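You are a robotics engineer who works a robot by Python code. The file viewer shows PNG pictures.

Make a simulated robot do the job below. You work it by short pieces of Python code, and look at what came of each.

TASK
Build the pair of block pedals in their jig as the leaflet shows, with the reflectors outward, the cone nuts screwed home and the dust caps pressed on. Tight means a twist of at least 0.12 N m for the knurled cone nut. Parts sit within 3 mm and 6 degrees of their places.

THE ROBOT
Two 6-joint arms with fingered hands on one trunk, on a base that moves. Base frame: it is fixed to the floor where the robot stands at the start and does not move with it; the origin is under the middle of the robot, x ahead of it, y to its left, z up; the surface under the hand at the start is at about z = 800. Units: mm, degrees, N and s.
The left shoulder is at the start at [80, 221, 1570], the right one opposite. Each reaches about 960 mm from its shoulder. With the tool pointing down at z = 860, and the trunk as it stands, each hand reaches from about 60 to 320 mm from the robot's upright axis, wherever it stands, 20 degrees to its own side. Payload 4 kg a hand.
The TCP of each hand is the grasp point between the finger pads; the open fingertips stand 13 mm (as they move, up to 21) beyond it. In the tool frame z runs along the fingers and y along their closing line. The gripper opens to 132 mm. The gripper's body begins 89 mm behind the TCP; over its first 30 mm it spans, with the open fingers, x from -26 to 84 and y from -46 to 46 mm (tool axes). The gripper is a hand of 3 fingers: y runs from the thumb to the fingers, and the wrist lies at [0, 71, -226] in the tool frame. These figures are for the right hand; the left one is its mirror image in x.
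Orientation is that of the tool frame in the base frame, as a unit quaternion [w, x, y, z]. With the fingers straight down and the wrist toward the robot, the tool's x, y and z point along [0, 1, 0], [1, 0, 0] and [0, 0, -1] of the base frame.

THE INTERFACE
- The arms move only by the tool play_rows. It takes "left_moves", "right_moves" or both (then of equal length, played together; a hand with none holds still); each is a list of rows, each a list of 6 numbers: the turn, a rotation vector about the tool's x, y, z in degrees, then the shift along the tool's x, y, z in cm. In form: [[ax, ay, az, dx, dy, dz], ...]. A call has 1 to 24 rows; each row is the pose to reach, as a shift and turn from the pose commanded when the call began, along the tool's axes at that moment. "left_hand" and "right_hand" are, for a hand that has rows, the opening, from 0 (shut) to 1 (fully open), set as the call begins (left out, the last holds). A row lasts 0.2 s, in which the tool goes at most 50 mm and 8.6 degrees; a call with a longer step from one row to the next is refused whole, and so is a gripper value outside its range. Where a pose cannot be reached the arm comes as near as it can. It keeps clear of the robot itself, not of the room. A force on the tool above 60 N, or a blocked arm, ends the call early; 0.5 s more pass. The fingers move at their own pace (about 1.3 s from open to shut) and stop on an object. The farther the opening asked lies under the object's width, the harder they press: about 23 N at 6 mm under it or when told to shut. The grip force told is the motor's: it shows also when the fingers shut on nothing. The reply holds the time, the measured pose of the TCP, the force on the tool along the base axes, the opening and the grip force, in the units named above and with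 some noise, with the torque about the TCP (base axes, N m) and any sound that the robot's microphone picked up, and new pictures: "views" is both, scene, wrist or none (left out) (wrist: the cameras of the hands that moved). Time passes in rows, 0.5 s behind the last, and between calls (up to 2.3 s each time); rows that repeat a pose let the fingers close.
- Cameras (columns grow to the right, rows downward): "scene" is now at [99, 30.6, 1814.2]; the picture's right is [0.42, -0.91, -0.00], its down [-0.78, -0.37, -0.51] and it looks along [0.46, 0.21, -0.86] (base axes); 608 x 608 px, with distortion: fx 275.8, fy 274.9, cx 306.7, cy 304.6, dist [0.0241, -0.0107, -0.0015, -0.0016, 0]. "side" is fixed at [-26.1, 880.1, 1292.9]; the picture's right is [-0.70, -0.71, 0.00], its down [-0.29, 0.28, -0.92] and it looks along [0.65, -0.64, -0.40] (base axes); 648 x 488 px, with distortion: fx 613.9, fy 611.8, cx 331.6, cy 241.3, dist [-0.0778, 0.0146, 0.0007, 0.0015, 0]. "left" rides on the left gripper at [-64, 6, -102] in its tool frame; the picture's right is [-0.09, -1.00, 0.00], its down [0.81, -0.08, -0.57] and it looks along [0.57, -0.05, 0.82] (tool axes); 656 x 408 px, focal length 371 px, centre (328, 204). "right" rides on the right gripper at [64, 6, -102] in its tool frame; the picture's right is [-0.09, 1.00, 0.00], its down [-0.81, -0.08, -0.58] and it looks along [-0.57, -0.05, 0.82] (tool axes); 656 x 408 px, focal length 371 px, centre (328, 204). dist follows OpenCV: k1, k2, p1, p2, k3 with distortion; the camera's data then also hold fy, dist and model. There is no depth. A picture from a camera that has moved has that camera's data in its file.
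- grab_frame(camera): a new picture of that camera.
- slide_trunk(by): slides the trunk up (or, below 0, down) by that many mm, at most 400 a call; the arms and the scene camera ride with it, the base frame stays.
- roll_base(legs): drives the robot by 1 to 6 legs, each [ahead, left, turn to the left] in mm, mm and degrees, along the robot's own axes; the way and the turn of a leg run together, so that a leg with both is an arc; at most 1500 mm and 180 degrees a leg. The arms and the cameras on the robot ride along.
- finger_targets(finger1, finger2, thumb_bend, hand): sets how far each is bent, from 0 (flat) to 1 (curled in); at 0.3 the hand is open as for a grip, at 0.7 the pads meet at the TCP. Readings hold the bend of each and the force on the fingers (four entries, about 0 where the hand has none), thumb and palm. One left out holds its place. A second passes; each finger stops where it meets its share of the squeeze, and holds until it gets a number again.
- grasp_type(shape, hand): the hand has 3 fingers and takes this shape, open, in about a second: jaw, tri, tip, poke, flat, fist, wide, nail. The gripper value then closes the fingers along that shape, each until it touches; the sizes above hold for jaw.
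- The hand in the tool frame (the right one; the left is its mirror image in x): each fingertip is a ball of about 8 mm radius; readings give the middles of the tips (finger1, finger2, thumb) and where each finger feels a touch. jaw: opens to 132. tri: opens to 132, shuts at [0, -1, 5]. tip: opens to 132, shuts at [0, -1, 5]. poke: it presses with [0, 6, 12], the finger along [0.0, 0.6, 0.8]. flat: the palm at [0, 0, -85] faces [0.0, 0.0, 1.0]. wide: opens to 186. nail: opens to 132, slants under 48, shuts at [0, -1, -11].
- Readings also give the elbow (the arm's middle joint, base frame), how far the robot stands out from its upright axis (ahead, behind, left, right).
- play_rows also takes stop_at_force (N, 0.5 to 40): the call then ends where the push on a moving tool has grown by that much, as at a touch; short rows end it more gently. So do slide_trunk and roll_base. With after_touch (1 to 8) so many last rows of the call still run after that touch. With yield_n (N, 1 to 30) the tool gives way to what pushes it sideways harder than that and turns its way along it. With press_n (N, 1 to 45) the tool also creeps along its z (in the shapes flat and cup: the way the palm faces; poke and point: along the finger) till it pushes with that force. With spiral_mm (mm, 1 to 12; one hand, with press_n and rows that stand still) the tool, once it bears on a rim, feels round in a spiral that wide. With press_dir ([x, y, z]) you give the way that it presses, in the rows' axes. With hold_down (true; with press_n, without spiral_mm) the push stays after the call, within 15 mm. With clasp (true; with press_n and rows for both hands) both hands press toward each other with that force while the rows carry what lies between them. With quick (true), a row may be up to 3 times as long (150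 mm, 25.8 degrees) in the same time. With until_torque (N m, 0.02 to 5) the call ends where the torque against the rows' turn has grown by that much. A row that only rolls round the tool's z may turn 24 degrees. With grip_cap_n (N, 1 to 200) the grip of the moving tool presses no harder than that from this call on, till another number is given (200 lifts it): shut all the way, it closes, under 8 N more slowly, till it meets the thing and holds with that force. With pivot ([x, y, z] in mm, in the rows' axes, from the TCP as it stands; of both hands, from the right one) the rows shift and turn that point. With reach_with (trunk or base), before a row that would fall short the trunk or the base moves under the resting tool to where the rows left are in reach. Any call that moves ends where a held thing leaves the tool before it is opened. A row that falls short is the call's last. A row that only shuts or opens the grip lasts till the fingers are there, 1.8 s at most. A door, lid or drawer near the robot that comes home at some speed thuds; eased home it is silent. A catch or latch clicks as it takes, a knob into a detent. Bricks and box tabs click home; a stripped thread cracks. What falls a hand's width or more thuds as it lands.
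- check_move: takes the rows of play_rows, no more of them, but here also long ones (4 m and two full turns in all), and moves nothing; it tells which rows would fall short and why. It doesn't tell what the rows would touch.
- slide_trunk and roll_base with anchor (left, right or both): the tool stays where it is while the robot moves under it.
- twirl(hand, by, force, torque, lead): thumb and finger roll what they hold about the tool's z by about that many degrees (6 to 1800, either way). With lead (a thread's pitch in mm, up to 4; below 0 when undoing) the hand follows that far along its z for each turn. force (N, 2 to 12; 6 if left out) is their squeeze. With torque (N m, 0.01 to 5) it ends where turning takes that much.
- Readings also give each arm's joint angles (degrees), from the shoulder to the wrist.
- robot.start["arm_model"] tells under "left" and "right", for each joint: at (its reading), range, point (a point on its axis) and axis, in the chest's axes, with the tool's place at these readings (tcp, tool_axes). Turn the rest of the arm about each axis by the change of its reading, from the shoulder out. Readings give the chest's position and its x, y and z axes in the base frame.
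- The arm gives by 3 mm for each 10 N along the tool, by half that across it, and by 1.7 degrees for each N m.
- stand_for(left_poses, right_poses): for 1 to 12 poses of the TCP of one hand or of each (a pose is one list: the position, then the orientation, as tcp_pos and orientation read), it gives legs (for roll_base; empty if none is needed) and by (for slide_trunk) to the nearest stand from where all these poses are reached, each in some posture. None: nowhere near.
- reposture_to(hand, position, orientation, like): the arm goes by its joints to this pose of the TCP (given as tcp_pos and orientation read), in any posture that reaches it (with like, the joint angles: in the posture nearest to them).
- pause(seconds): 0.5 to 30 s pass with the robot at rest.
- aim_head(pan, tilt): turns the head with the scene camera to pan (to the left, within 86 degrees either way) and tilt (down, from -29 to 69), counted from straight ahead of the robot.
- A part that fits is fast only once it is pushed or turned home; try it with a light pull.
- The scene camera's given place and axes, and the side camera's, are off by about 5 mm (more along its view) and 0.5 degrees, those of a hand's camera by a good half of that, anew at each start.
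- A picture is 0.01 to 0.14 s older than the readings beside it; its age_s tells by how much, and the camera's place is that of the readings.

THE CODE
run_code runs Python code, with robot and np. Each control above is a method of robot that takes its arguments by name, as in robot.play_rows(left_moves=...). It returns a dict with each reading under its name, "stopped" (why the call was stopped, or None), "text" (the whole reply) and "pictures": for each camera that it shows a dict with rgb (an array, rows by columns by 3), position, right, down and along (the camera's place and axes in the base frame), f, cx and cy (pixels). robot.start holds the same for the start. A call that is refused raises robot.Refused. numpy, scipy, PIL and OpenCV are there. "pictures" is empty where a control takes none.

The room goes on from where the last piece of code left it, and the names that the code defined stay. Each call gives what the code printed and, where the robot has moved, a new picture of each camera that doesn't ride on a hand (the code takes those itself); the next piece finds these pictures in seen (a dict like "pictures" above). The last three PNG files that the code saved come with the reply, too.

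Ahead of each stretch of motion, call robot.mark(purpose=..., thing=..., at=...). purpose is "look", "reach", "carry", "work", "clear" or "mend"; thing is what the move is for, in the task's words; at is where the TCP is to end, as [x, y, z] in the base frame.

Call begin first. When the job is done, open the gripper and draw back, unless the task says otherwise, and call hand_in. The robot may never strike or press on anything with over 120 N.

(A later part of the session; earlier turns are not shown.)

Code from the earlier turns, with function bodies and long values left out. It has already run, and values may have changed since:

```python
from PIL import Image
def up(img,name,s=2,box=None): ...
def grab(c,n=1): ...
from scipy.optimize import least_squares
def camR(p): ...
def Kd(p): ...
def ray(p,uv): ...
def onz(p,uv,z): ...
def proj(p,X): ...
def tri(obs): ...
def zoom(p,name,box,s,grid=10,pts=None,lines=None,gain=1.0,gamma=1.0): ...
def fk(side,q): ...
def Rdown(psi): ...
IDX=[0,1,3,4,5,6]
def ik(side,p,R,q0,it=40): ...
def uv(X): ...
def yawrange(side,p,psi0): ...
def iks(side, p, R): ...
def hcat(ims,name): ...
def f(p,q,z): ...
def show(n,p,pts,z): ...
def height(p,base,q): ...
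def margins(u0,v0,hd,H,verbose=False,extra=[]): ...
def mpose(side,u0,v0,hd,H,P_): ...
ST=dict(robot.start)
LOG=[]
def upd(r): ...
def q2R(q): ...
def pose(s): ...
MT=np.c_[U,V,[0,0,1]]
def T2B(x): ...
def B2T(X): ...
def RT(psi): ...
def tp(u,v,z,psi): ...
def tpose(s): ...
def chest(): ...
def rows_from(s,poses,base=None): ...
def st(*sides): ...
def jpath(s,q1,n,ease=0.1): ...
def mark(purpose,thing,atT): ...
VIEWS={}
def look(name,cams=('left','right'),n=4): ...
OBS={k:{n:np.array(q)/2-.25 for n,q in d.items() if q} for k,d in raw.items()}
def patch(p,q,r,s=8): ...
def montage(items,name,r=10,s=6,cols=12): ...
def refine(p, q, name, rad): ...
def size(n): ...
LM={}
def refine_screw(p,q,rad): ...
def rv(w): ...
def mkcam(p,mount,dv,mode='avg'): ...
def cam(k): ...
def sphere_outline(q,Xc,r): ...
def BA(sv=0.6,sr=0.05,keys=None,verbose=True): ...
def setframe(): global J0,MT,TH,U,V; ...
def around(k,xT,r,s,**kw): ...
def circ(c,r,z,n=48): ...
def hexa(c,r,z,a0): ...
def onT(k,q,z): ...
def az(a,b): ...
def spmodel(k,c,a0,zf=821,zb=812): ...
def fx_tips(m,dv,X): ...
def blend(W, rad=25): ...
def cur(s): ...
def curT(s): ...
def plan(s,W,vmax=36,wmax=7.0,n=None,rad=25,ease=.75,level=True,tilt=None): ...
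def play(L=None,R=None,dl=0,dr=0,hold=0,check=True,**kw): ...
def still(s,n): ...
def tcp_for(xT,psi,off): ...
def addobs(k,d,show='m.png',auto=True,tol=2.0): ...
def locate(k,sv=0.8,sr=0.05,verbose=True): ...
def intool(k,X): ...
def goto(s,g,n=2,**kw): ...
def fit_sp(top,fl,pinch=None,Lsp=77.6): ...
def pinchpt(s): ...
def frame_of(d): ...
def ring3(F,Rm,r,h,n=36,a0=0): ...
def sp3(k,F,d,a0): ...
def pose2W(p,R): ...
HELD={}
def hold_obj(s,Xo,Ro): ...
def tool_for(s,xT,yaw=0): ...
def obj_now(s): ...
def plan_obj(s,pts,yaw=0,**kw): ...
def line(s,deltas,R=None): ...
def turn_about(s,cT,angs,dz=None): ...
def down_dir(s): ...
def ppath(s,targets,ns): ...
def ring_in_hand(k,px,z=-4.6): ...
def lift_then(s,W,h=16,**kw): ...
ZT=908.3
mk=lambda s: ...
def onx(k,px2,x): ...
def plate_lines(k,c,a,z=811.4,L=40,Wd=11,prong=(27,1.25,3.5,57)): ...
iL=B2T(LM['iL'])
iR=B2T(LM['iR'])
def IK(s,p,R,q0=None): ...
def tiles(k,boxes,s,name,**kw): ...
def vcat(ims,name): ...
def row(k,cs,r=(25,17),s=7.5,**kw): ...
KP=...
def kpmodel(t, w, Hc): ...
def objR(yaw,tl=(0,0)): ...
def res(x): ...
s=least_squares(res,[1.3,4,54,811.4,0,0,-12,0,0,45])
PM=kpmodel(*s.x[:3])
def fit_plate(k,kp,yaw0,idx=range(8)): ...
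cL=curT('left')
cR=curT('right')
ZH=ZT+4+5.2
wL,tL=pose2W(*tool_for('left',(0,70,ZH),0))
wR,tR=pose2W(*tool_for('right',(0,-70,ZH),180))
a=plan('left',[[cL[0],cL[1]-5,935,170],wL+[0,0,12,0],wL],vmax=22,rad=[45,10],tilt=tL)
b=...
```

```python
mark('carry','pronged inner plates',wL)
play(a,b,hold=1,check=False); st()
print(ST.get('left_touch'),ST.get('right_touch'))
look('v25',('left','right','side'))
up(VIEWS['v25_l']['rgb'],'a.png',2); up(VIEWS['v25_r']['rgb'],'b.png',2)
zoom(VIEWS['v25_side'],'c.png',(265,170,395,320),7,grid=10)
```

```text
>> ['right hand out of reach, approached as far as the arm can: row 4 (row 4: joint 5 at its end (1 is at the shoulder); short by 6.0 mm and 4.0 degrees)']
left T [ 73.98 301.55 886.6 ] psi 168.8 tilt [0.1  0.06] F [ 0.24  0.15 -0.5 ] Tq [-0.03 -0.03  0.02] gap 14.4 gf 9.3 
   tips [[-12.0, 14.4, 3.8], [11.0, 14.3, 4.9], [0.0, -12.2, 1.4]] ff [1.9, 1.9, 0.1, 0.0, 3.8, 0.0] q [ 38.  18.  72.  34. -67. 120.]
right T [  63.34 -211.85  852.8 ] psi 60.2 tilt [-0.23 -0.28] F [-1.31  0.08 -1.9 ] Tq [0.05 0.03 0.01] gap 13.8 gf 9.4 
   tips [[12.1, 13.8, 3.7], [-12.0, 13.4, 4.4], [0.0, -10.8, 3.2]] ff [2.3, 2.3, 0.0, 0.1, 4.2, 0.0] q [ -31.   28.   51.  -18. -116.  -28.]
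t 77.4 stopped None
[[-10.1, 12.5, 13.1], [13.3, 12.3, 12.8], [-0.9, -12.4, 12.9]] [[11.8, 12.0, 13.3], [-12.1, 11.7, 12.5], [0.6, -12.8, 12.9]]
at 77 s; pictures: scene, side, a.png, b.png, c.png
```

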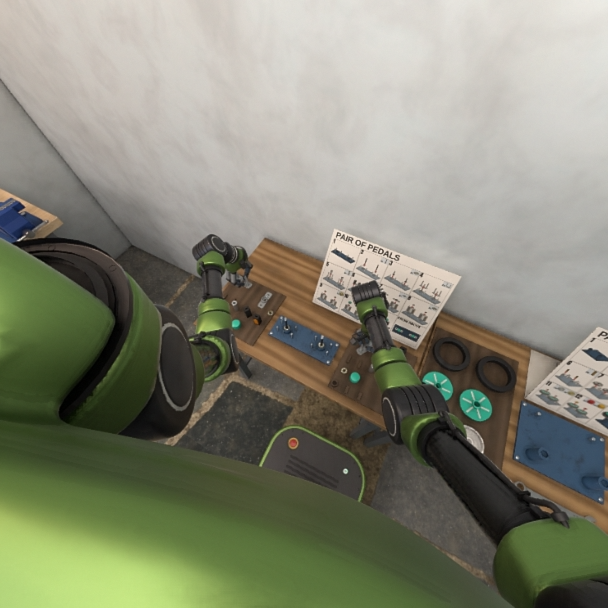

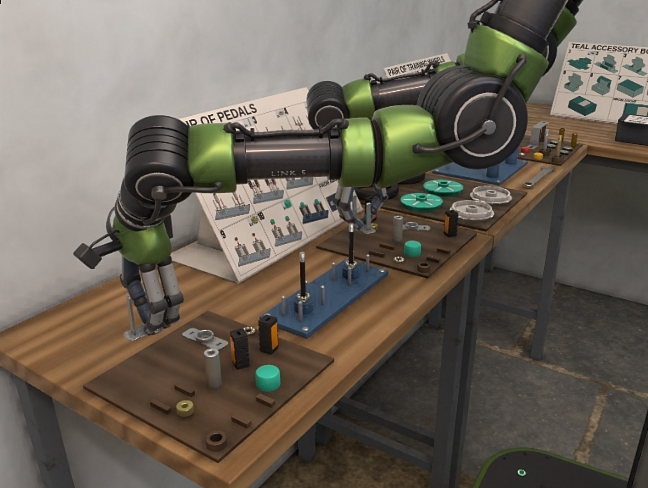

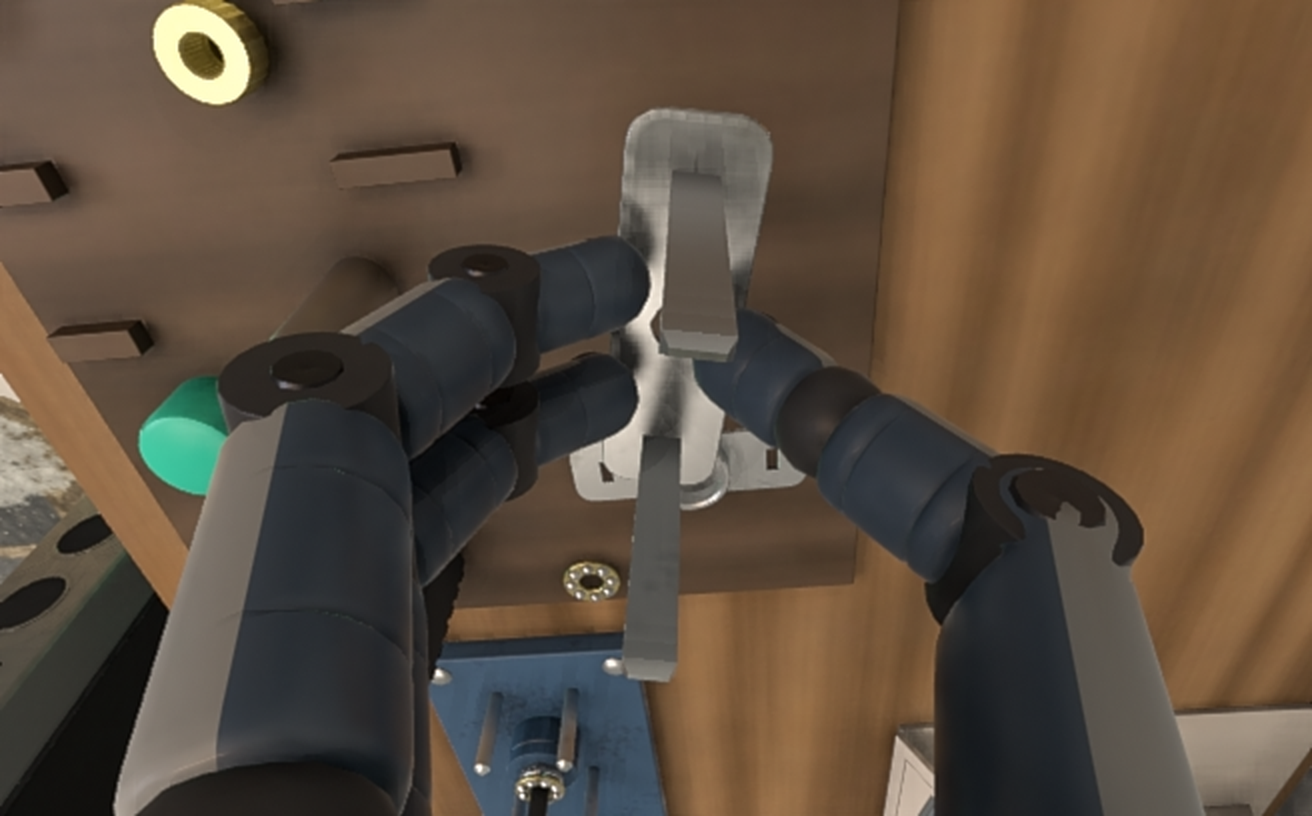

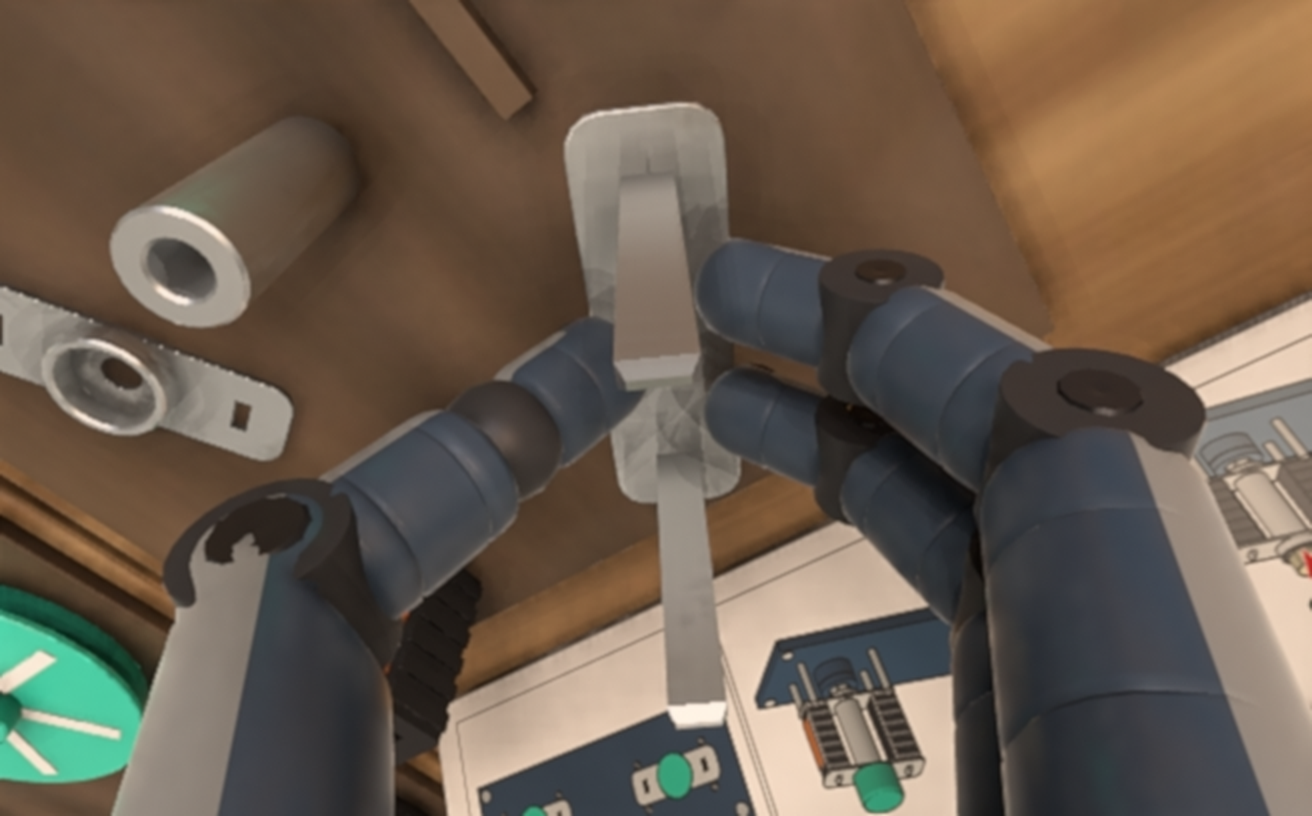

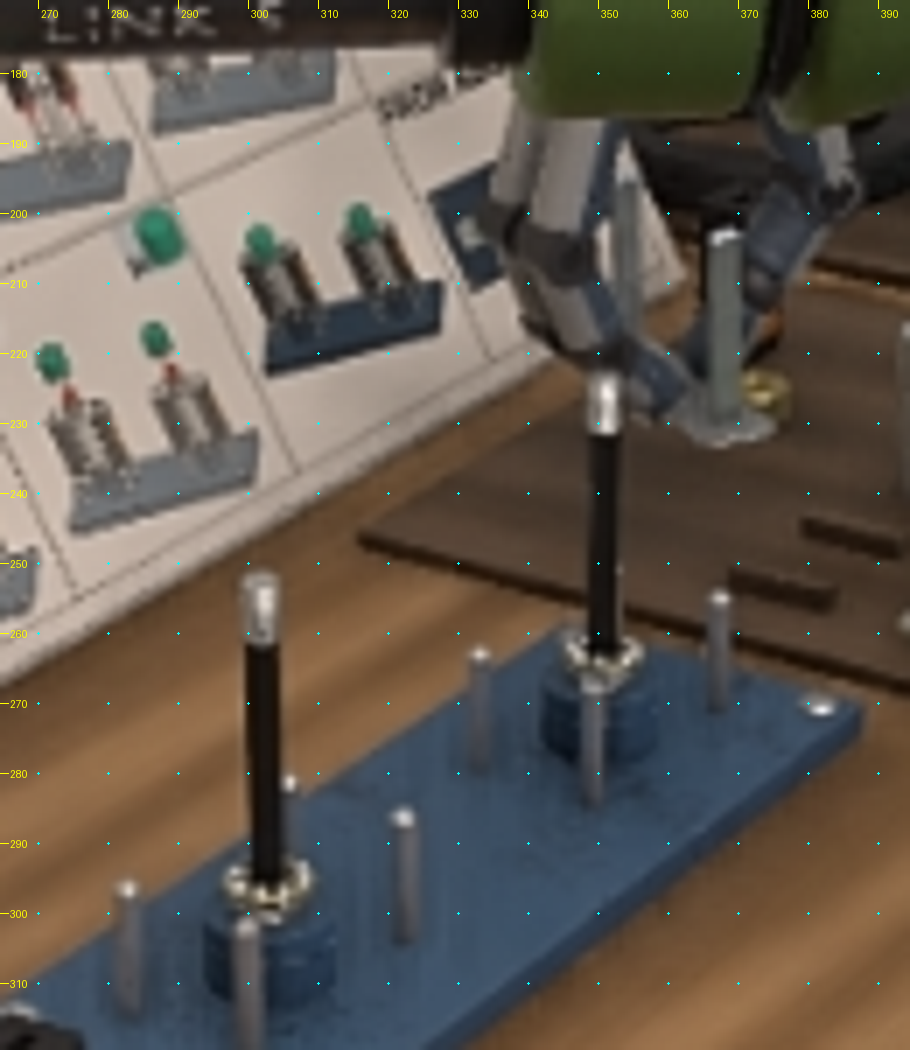

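```python
def joints(s,path):
    q=None; out=[]
    for p,R in path:
        q,ok=IK(s,p,R,q); out.append(np.r_[q[IDX],ok])
    return np.array(out)
cL=curT('left'); cR=curT('right')
a=plan('left',[[cL[0]-10,cL[1]-30,938,171],wL+[0,0,14,0],wL+[0,0,3,0]],vmax=22,rad=[35,10],tilt=tL)
b=plan('right',[[cR[0],cR[1],853,78],[cR[0],cR[1],872,100],[cR[0]-3,cR[1]+5,918,130],[25,-125,943,165],wR+[0,0,14,0],wR+[0,0,3,0]],vmax=22,wmax=7.5,rad=[3,10,20,20,8],tilt=tR)
print(len(a),len(b),joints('right',b)[:,4].round(),joints('left',a)[:,5].round())
mark('carry','pronged inner plates',wL)
play(a,b,dl=len(b)-len(a),hold=1); st()
print(ST.get('left_touch'),ST.get('right_touch'))
look('v26',('left','right','side'))
up(VIEWS['v26_l']['rgb'],'a.png',2); up(VIEWS['v26_r']['rgb'],'b.png',2)
zoom(VIEWS['v26_side'],'c.png',(265,170,395,320),7,grid=10)
```

```text
16 20 [-115. -115. -113. -111. -109. -108. -105. -103. -101.  -98.  -96.  -93.  -91.  -88.  -85.  -83.  -81.  -79.  -77.  -77.] [121. 123. 126. 129. 133. 136. 139. 142. 145. 149. 153. 157. 161. 164. 165. 165.]
left T [  3.19  69.83 930.9 ] psi 180.2 tilt [-2.17  0.31] F [ 0.67  0.26 -0.6 ] Tq [-0.01 -0.02  0.01] gap 14.4 gf 9.2 
   tips [[-12.0, 14.4, 3.8], [11.0, 14.3, 4.9], [0.0, -12.2, 1.4]] ff [1.9, 2.0, 0.0, 0.1, 3.7, 0.0] q [ 12.  -9. 113.   9. -67. 165.]
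right T [  1.16 -70.38 932.6 ] psi 180.0 tilt [-1.56 -0.08] F [ 0.19  0.88 -1.  ] Tq [ 0.06 -0.02  0.  ] gap 13.8 gf 9.2 
   tips [[12.1, 13.8, 3.7], [-12.0, 13.4, 4.4], [0.0, -10.8, 3.2]] ff [2.2, 2.2, 0.0, 0.0, 4.0, 0.1] q [ -51.   15.   85.  -31.  -76. -125.]
t 81.9 stopped None
[[-10.9, 11.9, 13.2], [11.8, 12.1, 12.6], [-1.0, -12.7, 12.7]] [[12.3, 11.9, 12.7], [-11.9, 11.4, 13.2], [-0.7, -11.6, 13.4]]
at 82 s; pictures: scene, side, a.png, b.png, c.png
```

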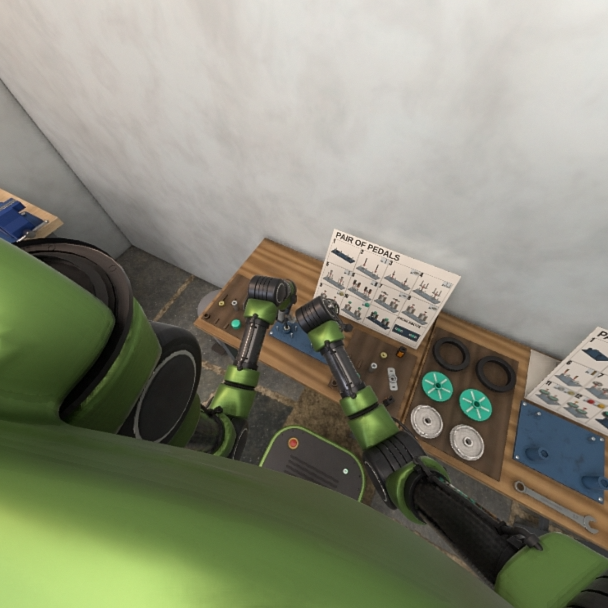

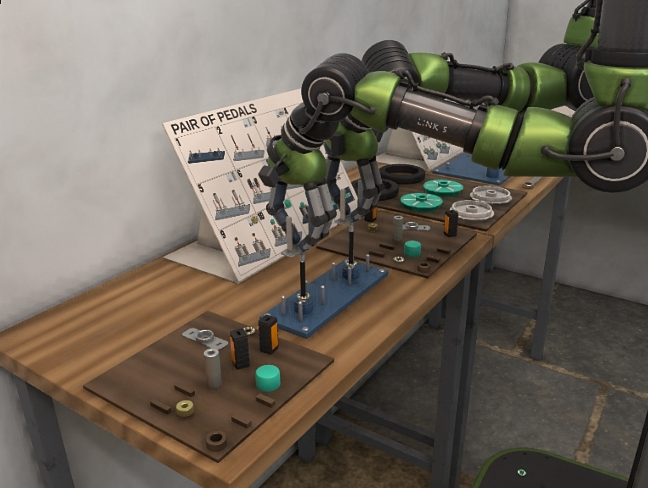

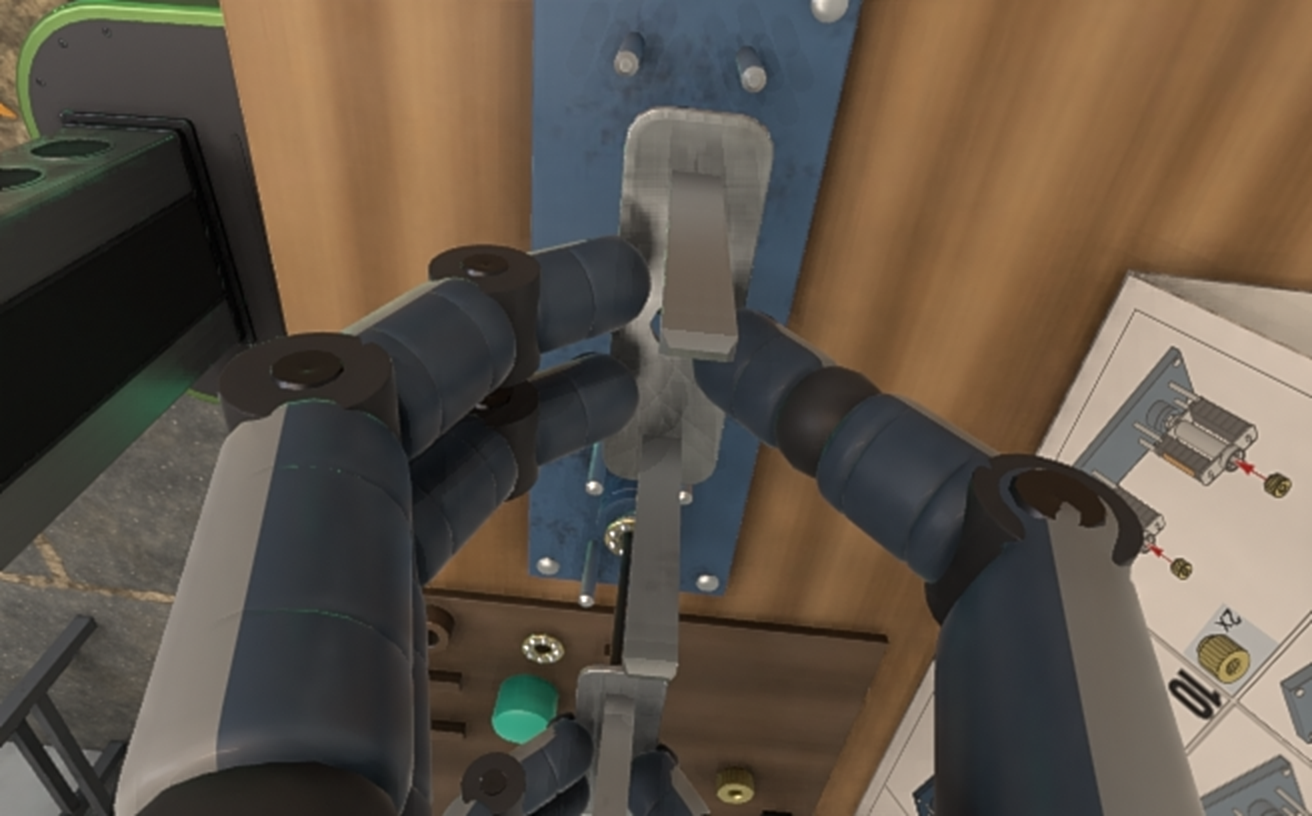

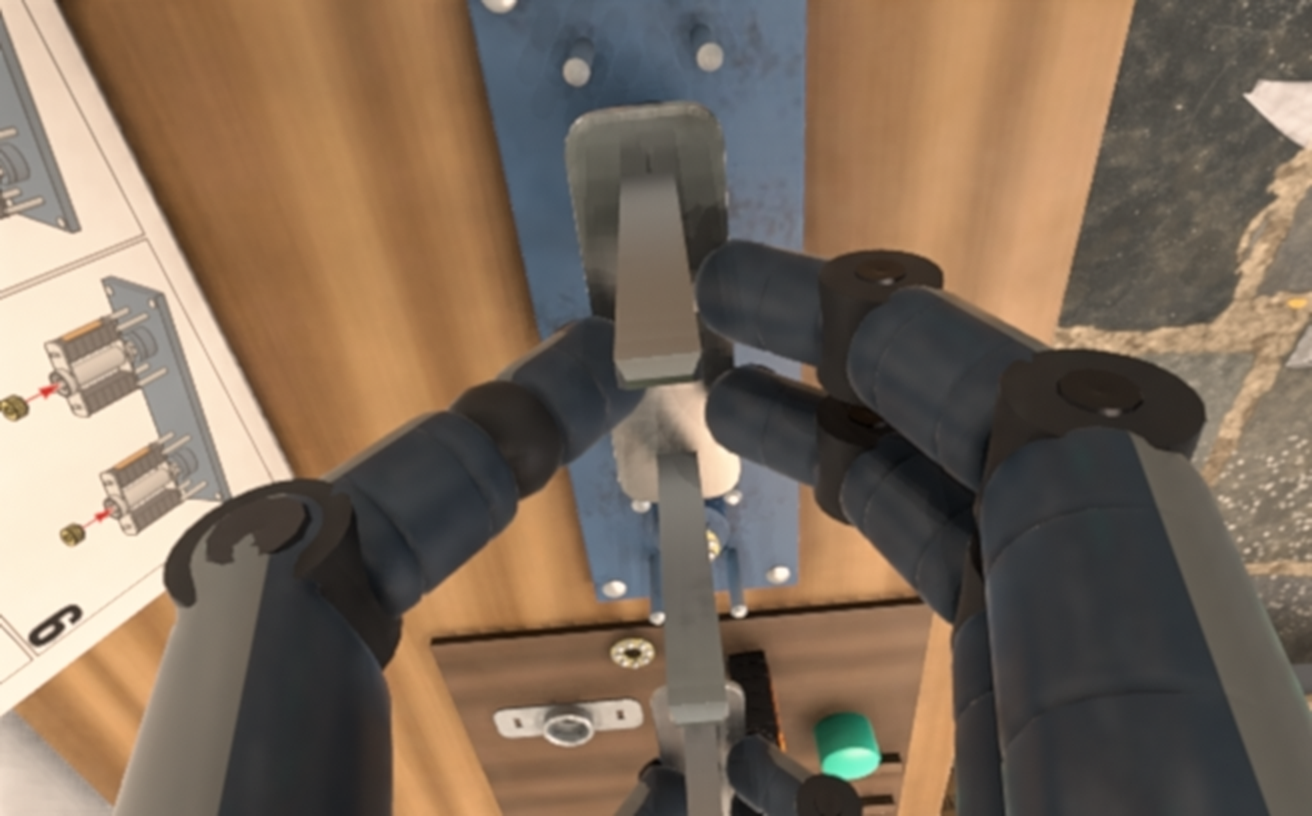

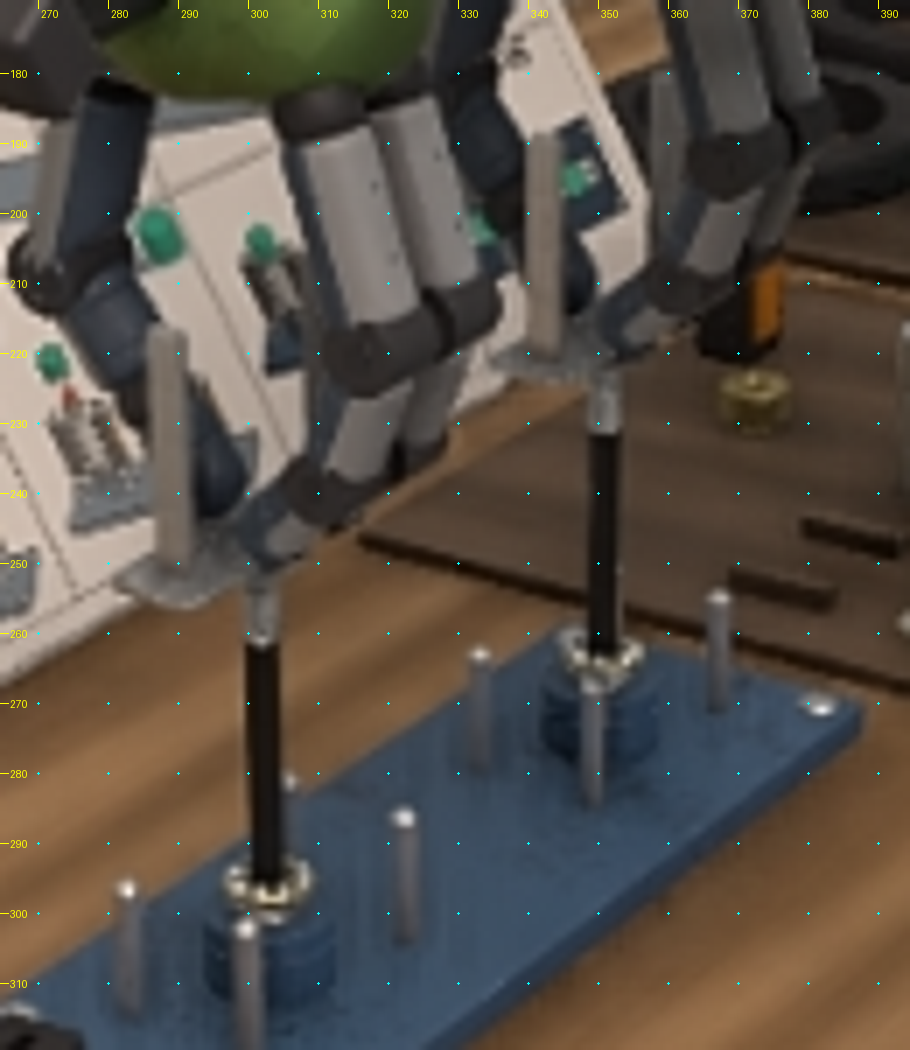

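```python
it=addobs('v26_l',dict(pLln=(626,63),pLlf=(753,78),pRln=(594,487),pRlf=(685,496),pRrn=(586,600),sRn=(547,566),sRf=(707,582),ringR2=(543,648),nutR=(735,789)))
it+=addobs('v26_r',dict(pRrf=(576,71),pRrn=(709,57),pLrn=(733,497),pLlf=(657,618),pLln=(739,611),sLf=(614,589),sLn=(778,575),ringL1=(633,653),oL1=(518,722),oL2=(622,715)))
OBS['v26_l'].pop('nutR')
montage(it,'b.png',r=14,s=4,cols=10); locate('v26_l'); locate('v26_r')
print(obj_now('left'),obj_now('right'))
vcat([row('v26_l',[(347,86),(349,170),(331,218),(325,333)]),row('v26_r',[(323,88),(327,185),(340,227),(348,356)])],'a.png')
```

```text
v26_l tool [  1.56  69.97 931.59] | reading-vision [ 1.62 -0.14 -0.69] camdata-vision [ 0.26  0.2  -0.68] rot [-0.    0.01  0.06] 
   res {'pLln': (-0.4, -0.2), 'pLlf': (-0.4, -0.1), 'pRln': (0.7, 0.4), 'pRlf': (0.3, 0.3), 'pRrn': (0.7, 0.3), 'sRn': (-0.1, -0.4), 'sRf': (-0.3, -0.3), 'ringR2': (-0.1, 0.0)}
v26_r tool [  0.74 -70.52 931.71] | reading-vision [0.42 0.14 0.89] camdata-vision [ 0.64 -0.68  0.81] rot [ 0.02 -0.01 -0.07] 
   res {'pRrf': (0.3, 0.3), 'pRrn': (0.3, -0.1), 'pLrn': (0.2, -0.8), 'pLlf': (-0.2, -0.1), 'pLln': (-0.3, -0.3), 'sLf': (-0.4, 0.0), 'sLn': (-0.4, 0.1), 'ringL1': (-0.0, 0.1), 'oL1': (-0.0, 0.4), 'oL2': (0.1, 0.2)}
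(array([  1.79,  70.47, 920.34]), array([0.31, 0.02]), np.float64(0.2796733372461935)) (array([  0.46, -70.75, 920.07]), array([ 0.06, -0.25]), np.float64(-179.84853986999502))
at 82 s; pictures: b.png, a.png
```

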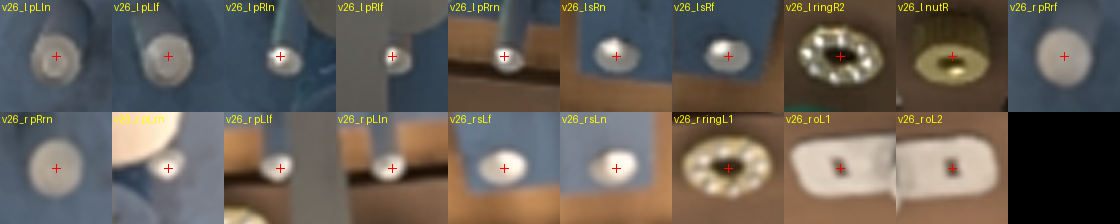

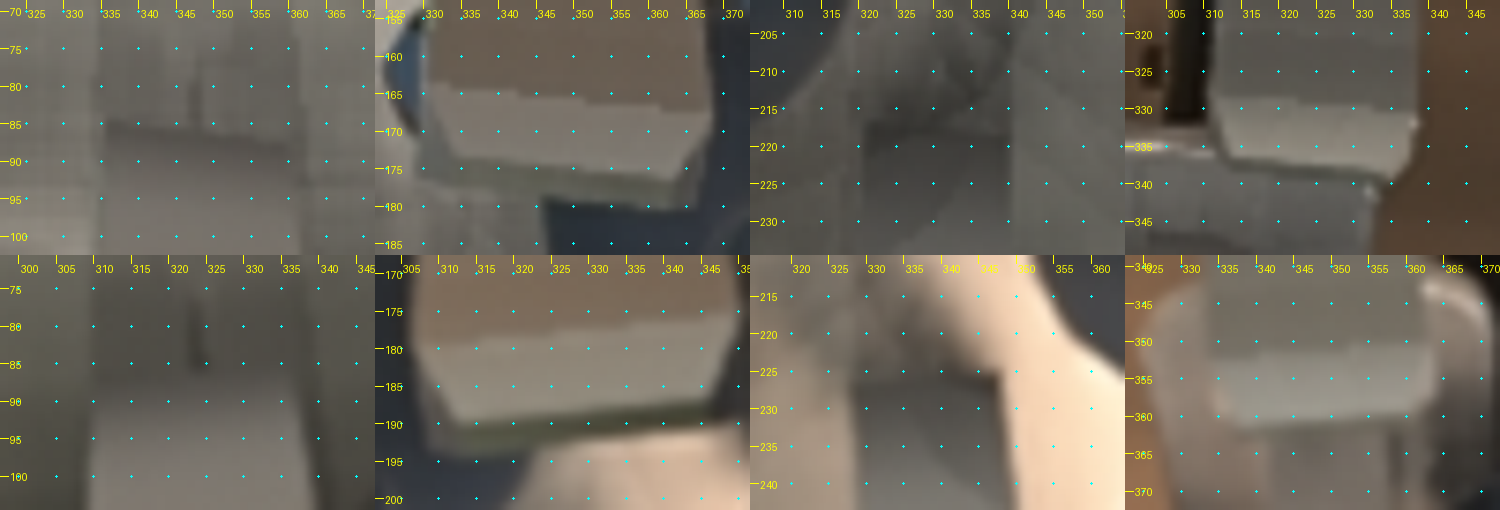

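```python
for l in LOG:
    if 46<l['time_s']<83 or 21<l['time_s']<27:
        s='left'; p=np.array(l[s+'_tcp_pos']); c=np.array(l['chest position']); Cx=np.array(l['chest axes']).T
        pf,Rf,_=fk(s,l[s+'_joint angles'])
        print(l['time_s'],B2T(p),'fk-read',MT.T@(c+Cx@pf-p),c,np.degrees(Cx[:2,2]),l[s+'_joint angles'],l['robot x, y, heading'])
```

```text
21.4 [ -0.57  62.97 906.1 ] fk-read [-3.56 -1.53  2.33] [ 244.3  -64.2 1492.7] [0.06 0.05] [12.5, -11.0, 0.0, 109.9, 14.8, -61.4, 156.8] [246.4, -63.3, 15.4]
22.8 [ -0.38  61.5  894.8 ] fk-read [-3.56  0.41  2.69] [ 244.3  -64.2 1492.7] [0.06 0.06] [9.1, -9.0, 0.0, 107.0, 7.9, -63.2, 160.3] [246.4, -63.3, 15.4]
25.2 [  2.27  62.35 876.5 ] fk-read [-4.    0.22  2.71] [ 244.5  -64.1 1492.6] [0.07 0.06] [9.1, -8.7, 0.0, 103.7, 8.1, -60.2, 159.8] [246.4, -63.3, 15.4]
26.1 [  1.85  62.34 876.4 ] fk-read [-3.18  0.28  3.1 ] [ 244.4  -64.2 1492.7] [0.06 0.05] [9.1, -8.7, 0.0, 103.7, 8.1, -60.1, 159.8] [246.4, -63.3, 15.4]
48.0 [-71.64 175.99 822.4 ] fk-read [-2.62 -0.35  2.18] [ 244.2  -64.3 1492.5] [0.06 0.05] [40.4, -0.3, 0.0, 85.2, 37.5, -99.3, 70.1] [246.4, -63.3, 15.4]
49.1 [-71.09 176.17 807.  ] fk-read [-3.46 -0.61  0.92] [ 244.3  -64.2 1492.5] [0.06 0.06] [40.4, 0.3, 0.0, 81.7, 37.2, -97.1, 68.3] [246.4, -63.3, 15.4]
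50.5 [-71.09 176.17 804.4 ] fk-read [-2.86  0.84  2.12] [ 243.9  -63.7 1493.4] [0.05 0.03] [40.5, 0.5, 0.0, 81.0, 37.3, -96.7, 67.9] [246.4, -63.4, 15.4]
53.1 [-70.89 176.64 804.8 ] fk-read [-2.91  0.55  2.1 ] [ 243.8  -63.4 1493.4] [0.04 0.04] [40.4, 0.5, 0.0, 81.1, 37.2, -96.7, 68.1] [246.4, -63.3, 15.4]
56.4 [ -1.26  68.24 908.8 ] fk-read [-2.61  0.3   3.63] [ 244.8  -63.  1493.9] [0.08 0.08] [20.0, -4.6, 0.0, 104.3, 38.0, -86.8, 109.1] [246.4, -63.3, 15.4]
58.2 [  0.19  72.53 896.9 ] fk-read [-4.14 -1.46  2.39] [ 244.7  -62.9 1493.9] [0.08 0.09] [20.4, -4.5, 0.0, 102.0, 38.2, -85.3, 107.6] [246.4, -63.3, 15.4]
60.4 [  0.06  69.59 844.5 ] fk-read [-2.7   0.12  3.48] [ 244.7  -63.  1493.9] [0.08 0.08] [19.8, -4.2, 0.0, 93.2, 38.4, -78.0, 102.5] [246.4, -63.3, 15.4]
65.7 [ 74.27 305.68 892.7 ] fk-read [-2.72 -1.87  2.41] [ 246.5  -63.  1493.3] [0.11 0.11] [38.9, 19.2, 0.0, 71.9, 34.1, -68.8, 120.0] [246.4, -63.3, 15.4]
66.6 [ 74.29 305.78 892.7 ] fk-read [-2.68 -1.98  2.36] [ 246.5  -63.  1493.3] [0.11 0.11] [38.9, 19.2, 0.0, 71.9, 34.1, -68.8, 120.0] [246.4, -63.3, 15.4]
67.5 [ 74.27 305.68 892.7 ] fk-read [-2.66 -1.88  2.36] [ 246.5  -63.  1493.3] [0.11 0.11] [38.9, 19.2, 0.0, 71.9, 34.1, -68.8, 120.0] [246.4, -63.3, 15.4]
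70.3 [ 76.68 304.54 823.6 ] fk-read [-3.85 -3.02  2.22] [ 246.8  -62.8 1493.3] [0.13 0.13] [38.5, 21.5, 0.0, 56.7, 37.6, -57.8, 111.7] [246.4, -63.3, 15.4]
71.5 [ 76.68 303.62 821.3 ] fk-read [-3.61 -1.44  2.65] [ 246.4  -63.  1493.4] [0.11 0.11] [38.5, 21.7, 0.0, 56.0, 37.8, -57.3, 111.2] [246.4, -63.3, 15.4]
75.0 [ 75.3  303.41 821.7 ] fk-read [-5.38 -0.42  1.9 ] [ 243.9  -63.3 1492. ] [0.09 0.1 ] [38.6, 21.6, 0.0, 56.3, 37.7, -57.5, 111.4] [246.4, -63.3, 15.4]
76.0 [ 74.98 303.79 830.1 ] fk-read [-3.24 -1.68  2.69] [ 245.9  -62.4 1493.3] [0.11 0.11] [38.5, 20.9, 0.0, 58.8, 37.0, -58.9, 112.7] [246.4, -63.4, 15.4]
77.4 [ 73.98 301.55 886.6 ] fk-read [-2.16 -0.96  1.07] [ 246.1  -62.2 1493.3] [0.13 0.12] [38.3, 18.5, 0.0, 71.7, 33.6, -66.9, 120.5] [246.4, -63.3, 15.4]
81.9 [  3.19  69.83 930.9 ] fk-read [-4.83 -1.74  2.12] [ 245.4  -63.7 1493.2] [0.09 0.09] [11.8, -9.1, 0.0, 112.7, 9.2, -66.9, 164.7] [246.4, -63.3, 15.4]
at 82 s; pictures: none, as the robot has not moved
```

```python
ROD={'left':np.array([0.0,70.15]),'right':np.array([0.1,-70.2])}
def corr(s,z,frac=1.0):
    o=obj_now(s)[0]; d=(ROD[s]-o[:2])*frac; return d,z-o[2]
def mk(s,z,frac=1.0,n=3):
    d,dz=corr(s,z,frac); return line(s,[(*(d*min(1,(i+1)/2)),dz*(i+1)/n) for i in range(n)])
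mark('carry','pronged inner plates',curT('left')-[0,0,8,0])
play(mk('left',912.5,.8),mk('right',912.5,.7),hold=1); st()
JL=['pLln','pLlf','pRln','pRrn','sRn','sRf','ringR2']; JR=['pRrf','pRrn','pLlf','pLln','sLf','sLn','ringL1','oL1','oL2']
def loc(name,L=JL,R=JR,side=False,show=True):
    cams=[c for c,l in(('left',L),('right',R)) if l]+(['side'] if side else []); look(name,cams); it=[]
    for c,l in(('l',L),('r',R)):
        if l:
            k=name+'_'+c; q=cam(k); l=[n for n in l if 6<proj(q,LM[n])[0]<650 and 6<proj(q,LM[n])[1]<402]
            addobs(k,l); locate(k,verbose=False); it+=addobs(k,l); locate(k)
    if show: montage(it,'m.png',r=14,s=3.5,cols=16)
loc('v27')
print(obj_now('left'),obj_now('right'))
```

```text
left T [  1.31  70.14 922.2 ] psi 180.2 tilt [-2.17  0.31] F [-0.08  0.12  0.2 ] Tq [-0.01  0.   -0.01] gap 14.4 gf 8.5 
   tips [[-12.0, 14.4, 3.8], [11.0, 14.3, 4.9], [0.0, -12.2, 1.4]] ff [1.9, 2.0, 0.1, 0.0, 3.6, 0.1] q [ 12. -10. 112.   9. -66. 164.]
right T [  1.1  -69.24 926.  ] psi 180.0 tilt [-1.56 -0.08] F [ 0.25  0.66 -0.2 ] Tq [-0.02 -0.01 -0.02] gap 13.8 gf 9.1 
   tips [[12.1, 13.8, 3.7], [-12.0, 13.4, 4.4], [0.0, -10.8, 3.2]] ff [2.2, 2.1, 0.0, 0.1, 4.1, 0.0] q [ -51.   15.   84.  -31.  -76. -125.]
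t 82.8 stopped None
v27_l tool [  0.02  69.   922.68] | reading-vision [ 1.29  1.13 -0.48] camdata-vision [ 0.03  1.12 -0.5 ] rot [-0.01  0.01  0.03] 
   res {'pLln': (-0.2, -0.0), 'pLlf': (-0.3, -0.1), 'pRln': (0.6, 0.5), 'pRrn': (0.7, 0.3), 'sRn': (-0.2, -0.4), 'sRf': (-0.1, -0.1), 'ringR2': (-0.2, -0.0)}
v27_r tool [  0.8  -69.55 925.04] | reading-vision [0.3  0.3  0.96] camdata-vision [ 0.39 -0.83  1.1 ] rot [ 0.01 -0.01 -0.06] 
   res {'pRrf': (0.3, 0.0), 'pRrn': (0.2, 0.1), 'pLlf': (-0.2, -0.3), 'pLln': (-0.2, -0.5), 'sLf': (-0.4, 0.0), 'sLn': (-0.4, 0.0), 'ringL1': (-0.0, -0.0), 'oL1': (0.1, 0.5), 'oL2': (0.2, 0.2)}
(array([  0.23,  69.49, 911.43]), array([0.37, 0.09]), np.float64(0.3008654457318745)) (array([  0.51, -69.79, 913.4 ]), array([ 0.11, -0.18]), np.float64(-179.82663503207536))
at 83 s; pictures: scene, side, m.png
```

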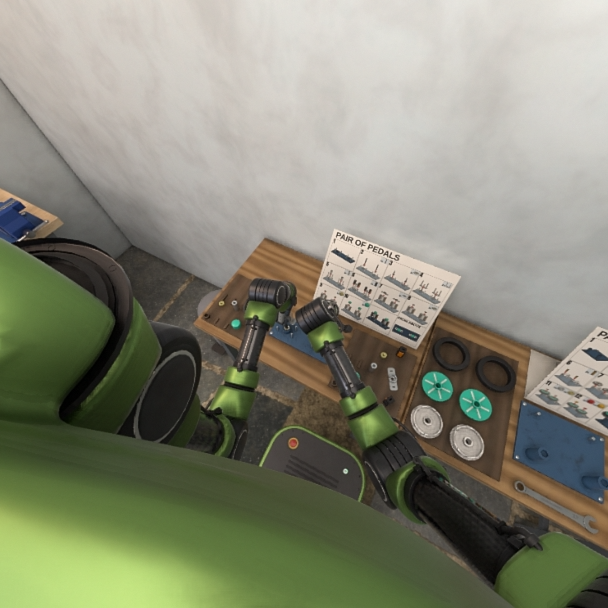

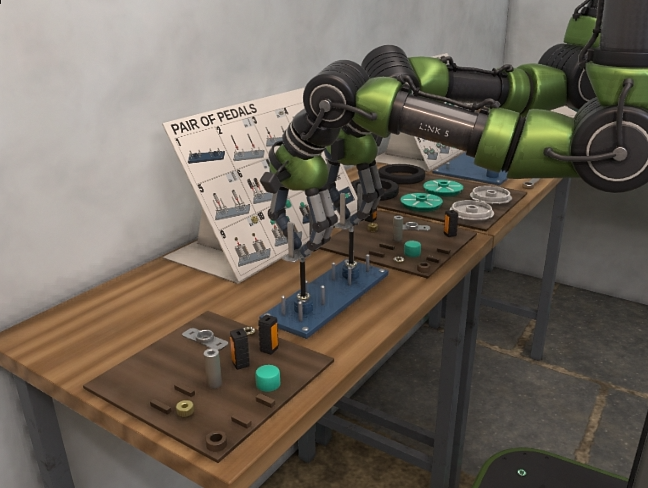

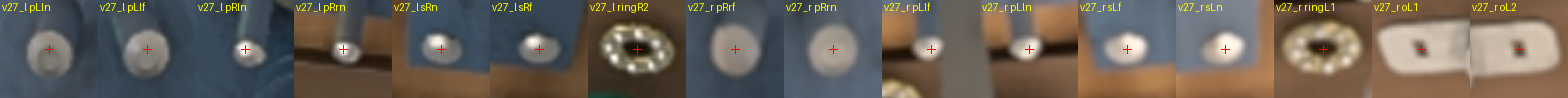

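```python
def mk2(s,zs,frac=.5):
    d,_=corr(s,0,frac); return line(s,[(*d,-z) for z in zs])
zs=[1,2.5,4,6,8,10,12]
mark('carry','pronged inner plates',curT('left')-[0,0,12,0])
play(mk2('left',zs),mk2('right',zs),hold=1,stop_at_force=2.5); st()
loc('v28',show=False)
print(obj_now('left'),obj_now('right'))
hcat([zoom(VIEWS[k],None,(230,40,430,390),3,grid=10,gamma=0.8) for k in('v28_l','v28_r')],'a.png')
```

```text
left T [  1.27  69.94 911.8 ] psi 180.2 tilt [-2.17  0.31] F [0.6  0.38 0.  ] Tq [ 0.02 -0.01 -0.04] gap 14.4 gf 9.3 
   tips [[-12.0, 14.4, 3.8], [11.0, 14.3, 4.9], [0.0, -12.2, 1.4]] ff [1.9, 1.8, 0.1, 0.1, 3.8, 0.0] q [ 12. -10. 110.  10. -64. 164.]
right T [ -1.01 -70.93 912.9 ] psi 180.0 tilt [-1.56 -0.08] F [-0.28  0.57 -0.9 ] Tq [-0.02  0.    0.02] gap 13.8 gf 9.3 
   tips [[12.1, 13.8, 3.7], [-12.0, 13.4, 4.4], [0.0, -10.8, 3.2]] ff [2.2, 2.1, 0.0, 0.0, 4.1, 0.0] q [ -51.   15.   82.  -32.  -74. -124.]
t 84.7 stopped None
v28_l tool [ -0.18  69.76 910.6 ] | reading-vision [1.45 0.18 1.2 ] camdata-vision [ 0.64  0.66 -0.  ] rot [0.03 0.01 0.07] 
   res {'pLln': (-0.9, -0.6), 'pLlf': (-0.2, 0.6), 'pRln': (0.7, 0.4), 'pRrn': (0.7, 0.4), 'sRn': (-0.0, -0.4), 'sRf': (-0.0, -0.3), 'ringR2': (0.0, -0.2)}
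v28_r tool [ -0.59 -70.49 912.92] | reading-vision [-0.42 -0.44 -0.02] camdata-vision [0.77 0.11 1.05] rot [ 0.01 -0.01 -0.  ] 
   res {'pRrf': (0.0, 0.1), 'pRrn': (0.1, 0.0), 'pLlf': (-0.1, -0.2), 'pLln': (0.4, -0.3), 'sLf': (-0.2, 0.2), 'sLn': (-0.2, 0.1), 'ringL1': (-4.9, -2.5), 'oL1': (0.2, 0.5), 'oL2': (0.4, 0.5)}
(array([  0.04,  70.24, 899.35]), array([0.35, 0.16]), np.float64(0.21666622006614697)) (array([ -0.86, -70.73, 901.28]), array([ 0.05, -0.19]), np.float64(-179.88641173945672))
at 85 s; pictures: scene, side, a.png
```

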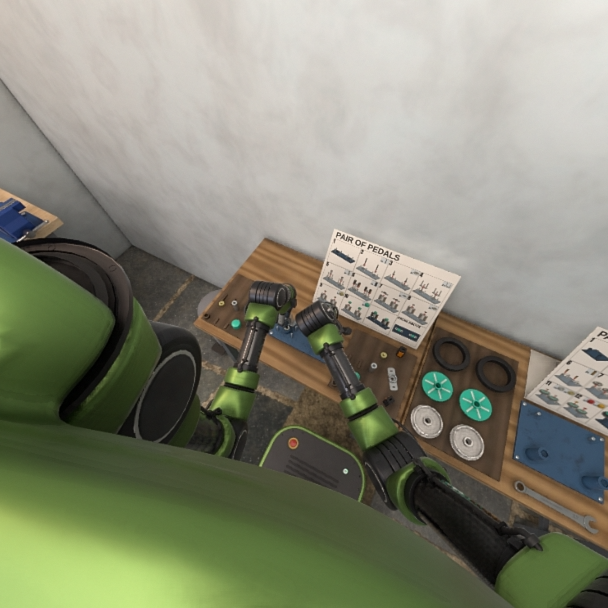

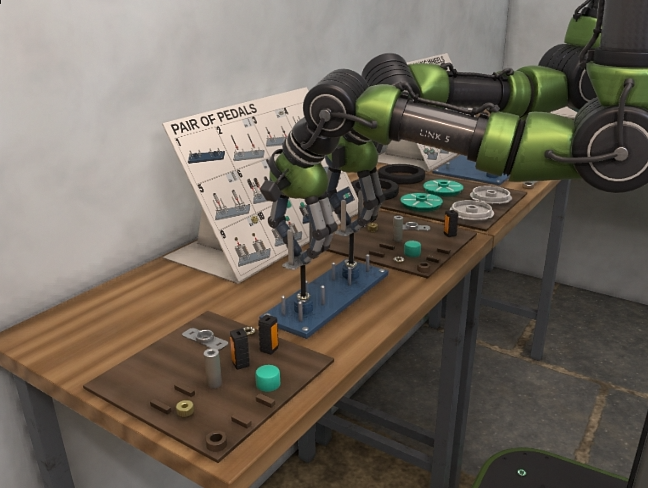

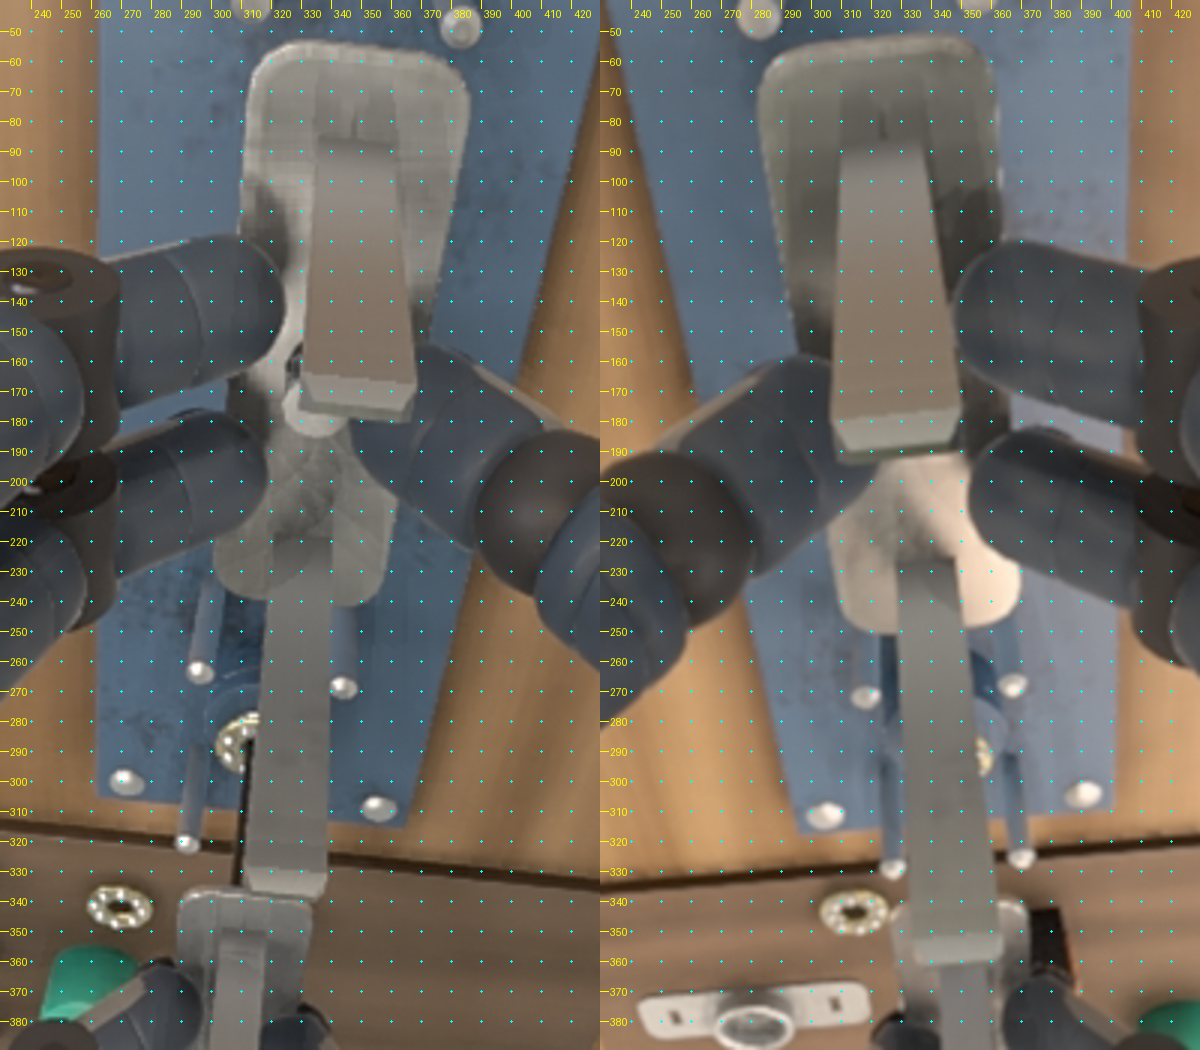

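```python
def mk3(s,zs,frac=.5):
    d,_=corr(s,0,frac); z0=obj_now(s)[0][2]; return line(s,[(*d,z-z0) for z in zs])
zs=list(np.arange(895,842,-5))+[841,839,837,835,833]
mark('carry','pronged inner plates',curT('left')-[0,0,62,0])
play(mk3('left',zs),mk3('right',zs),hold=1,stop_at_force=3); st()
loc('v29',L=['pLln','pLlf','pRln','pRlf','sRn','sRf'],R=['pRrf','pRrn','pLrf','pLrn','sLf','sLn'],side=True)
print(obj_now('left'),obj_now('right'))
hcat([zoom(VIEWS[k],None,(230,10,430,405),2.6,grid=10,gamma=0.8) for k in('v29_l','v29_r')],'a.png')
zoom(VIEWS['v29_side'],'c.png',(265,205,395,335),7,grid=10)
```

```text
>> ["stopped in row 14 (right hand): the force on the tool changed by as much as was asked; the commanded pose now lies on the row's line, as far along as the tool got"]
left T [ -0.03  71.04 853.4 ] psi 180.2 tilt [-2.17  0.31] F [ 0.37 -0.18 -0.2 ] Tq [-0.03  0.04 -0.04] gap 14.4 gf 8.9 
   tips [[-12.0, 14.4, 3.8], [11.0, 14.3, 4.9], [0.0, -12.2, 1.4]] ff [2.0, 1.9, 0.0, 0.1, 3.8, 0.0] q [ 12. -10. 100.  11. -54. 162.]
right T [  1.93 -68.71 854.9 ] psi 180.0 tilt [-1.54  0.09] F [ 0.24 -0.77 -0.3 ] Tq [0.01 0.01 0.  ] gap 13.8 gf 8.8 
   tips [[12.1, 13.8, 3.7], [-12.0, 13.4, 4.4], [0.0, -10.8, 3.2]] ff [2.7, 2.6, 0.1, 0.0, 4.2, 0.1] q [ -51.   16.   70.  -34.  -65. -118.]
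t 88.1 stopped stopped in row 14 (right hand): the force on the tool changed by as much as was asked; the commanded pose now lies on the row's line, as far along as the tool got
v29_l tool [ -0.39  69.39 852.13] | reading-vision [0.36 1.65 1.27] camdata-vision [-0.25 -0.39  0.46] rot [0.01 0.   0.03] 
   res {'pLln': (0.2, 0.3), 'pLlf': (-0.9, -0.4), 'pRln': (0.2, 0.3), 'pRlf': (0.7, 0.4), 'sRn': (-0.3, -1.8), 'sRf': (0.0, -0.1)}
v29_r tool [  1.39 -68.2  852.94] | reading-vision [ 0.54 -0.51  1.96] camdata-vision [ 1.02 -1.42  0.99] rot [-0.01 -0.   -0.05] 
   res {'pRrf': (3.7, -0.3), 'pRrn': (-0.4, 0.1), 'pLrf': (0.7, 0.3), 'pLrn': (-1.5, 0.9), 'sLf': (-0.5, -0.4), 'sLn': (0.1, -0.4)}
(array([ -0.17,  69.88, 840.87]), array([0.37, 0.07]), np.float64(0.19393812219222273)) (array([  1.11, -68.44, 841.31]), array([ 0.09, -0.15]), np.float64(-179.7965507342424))
at 88 s; pictures: scene, side, m.png, a.png, c.png
```

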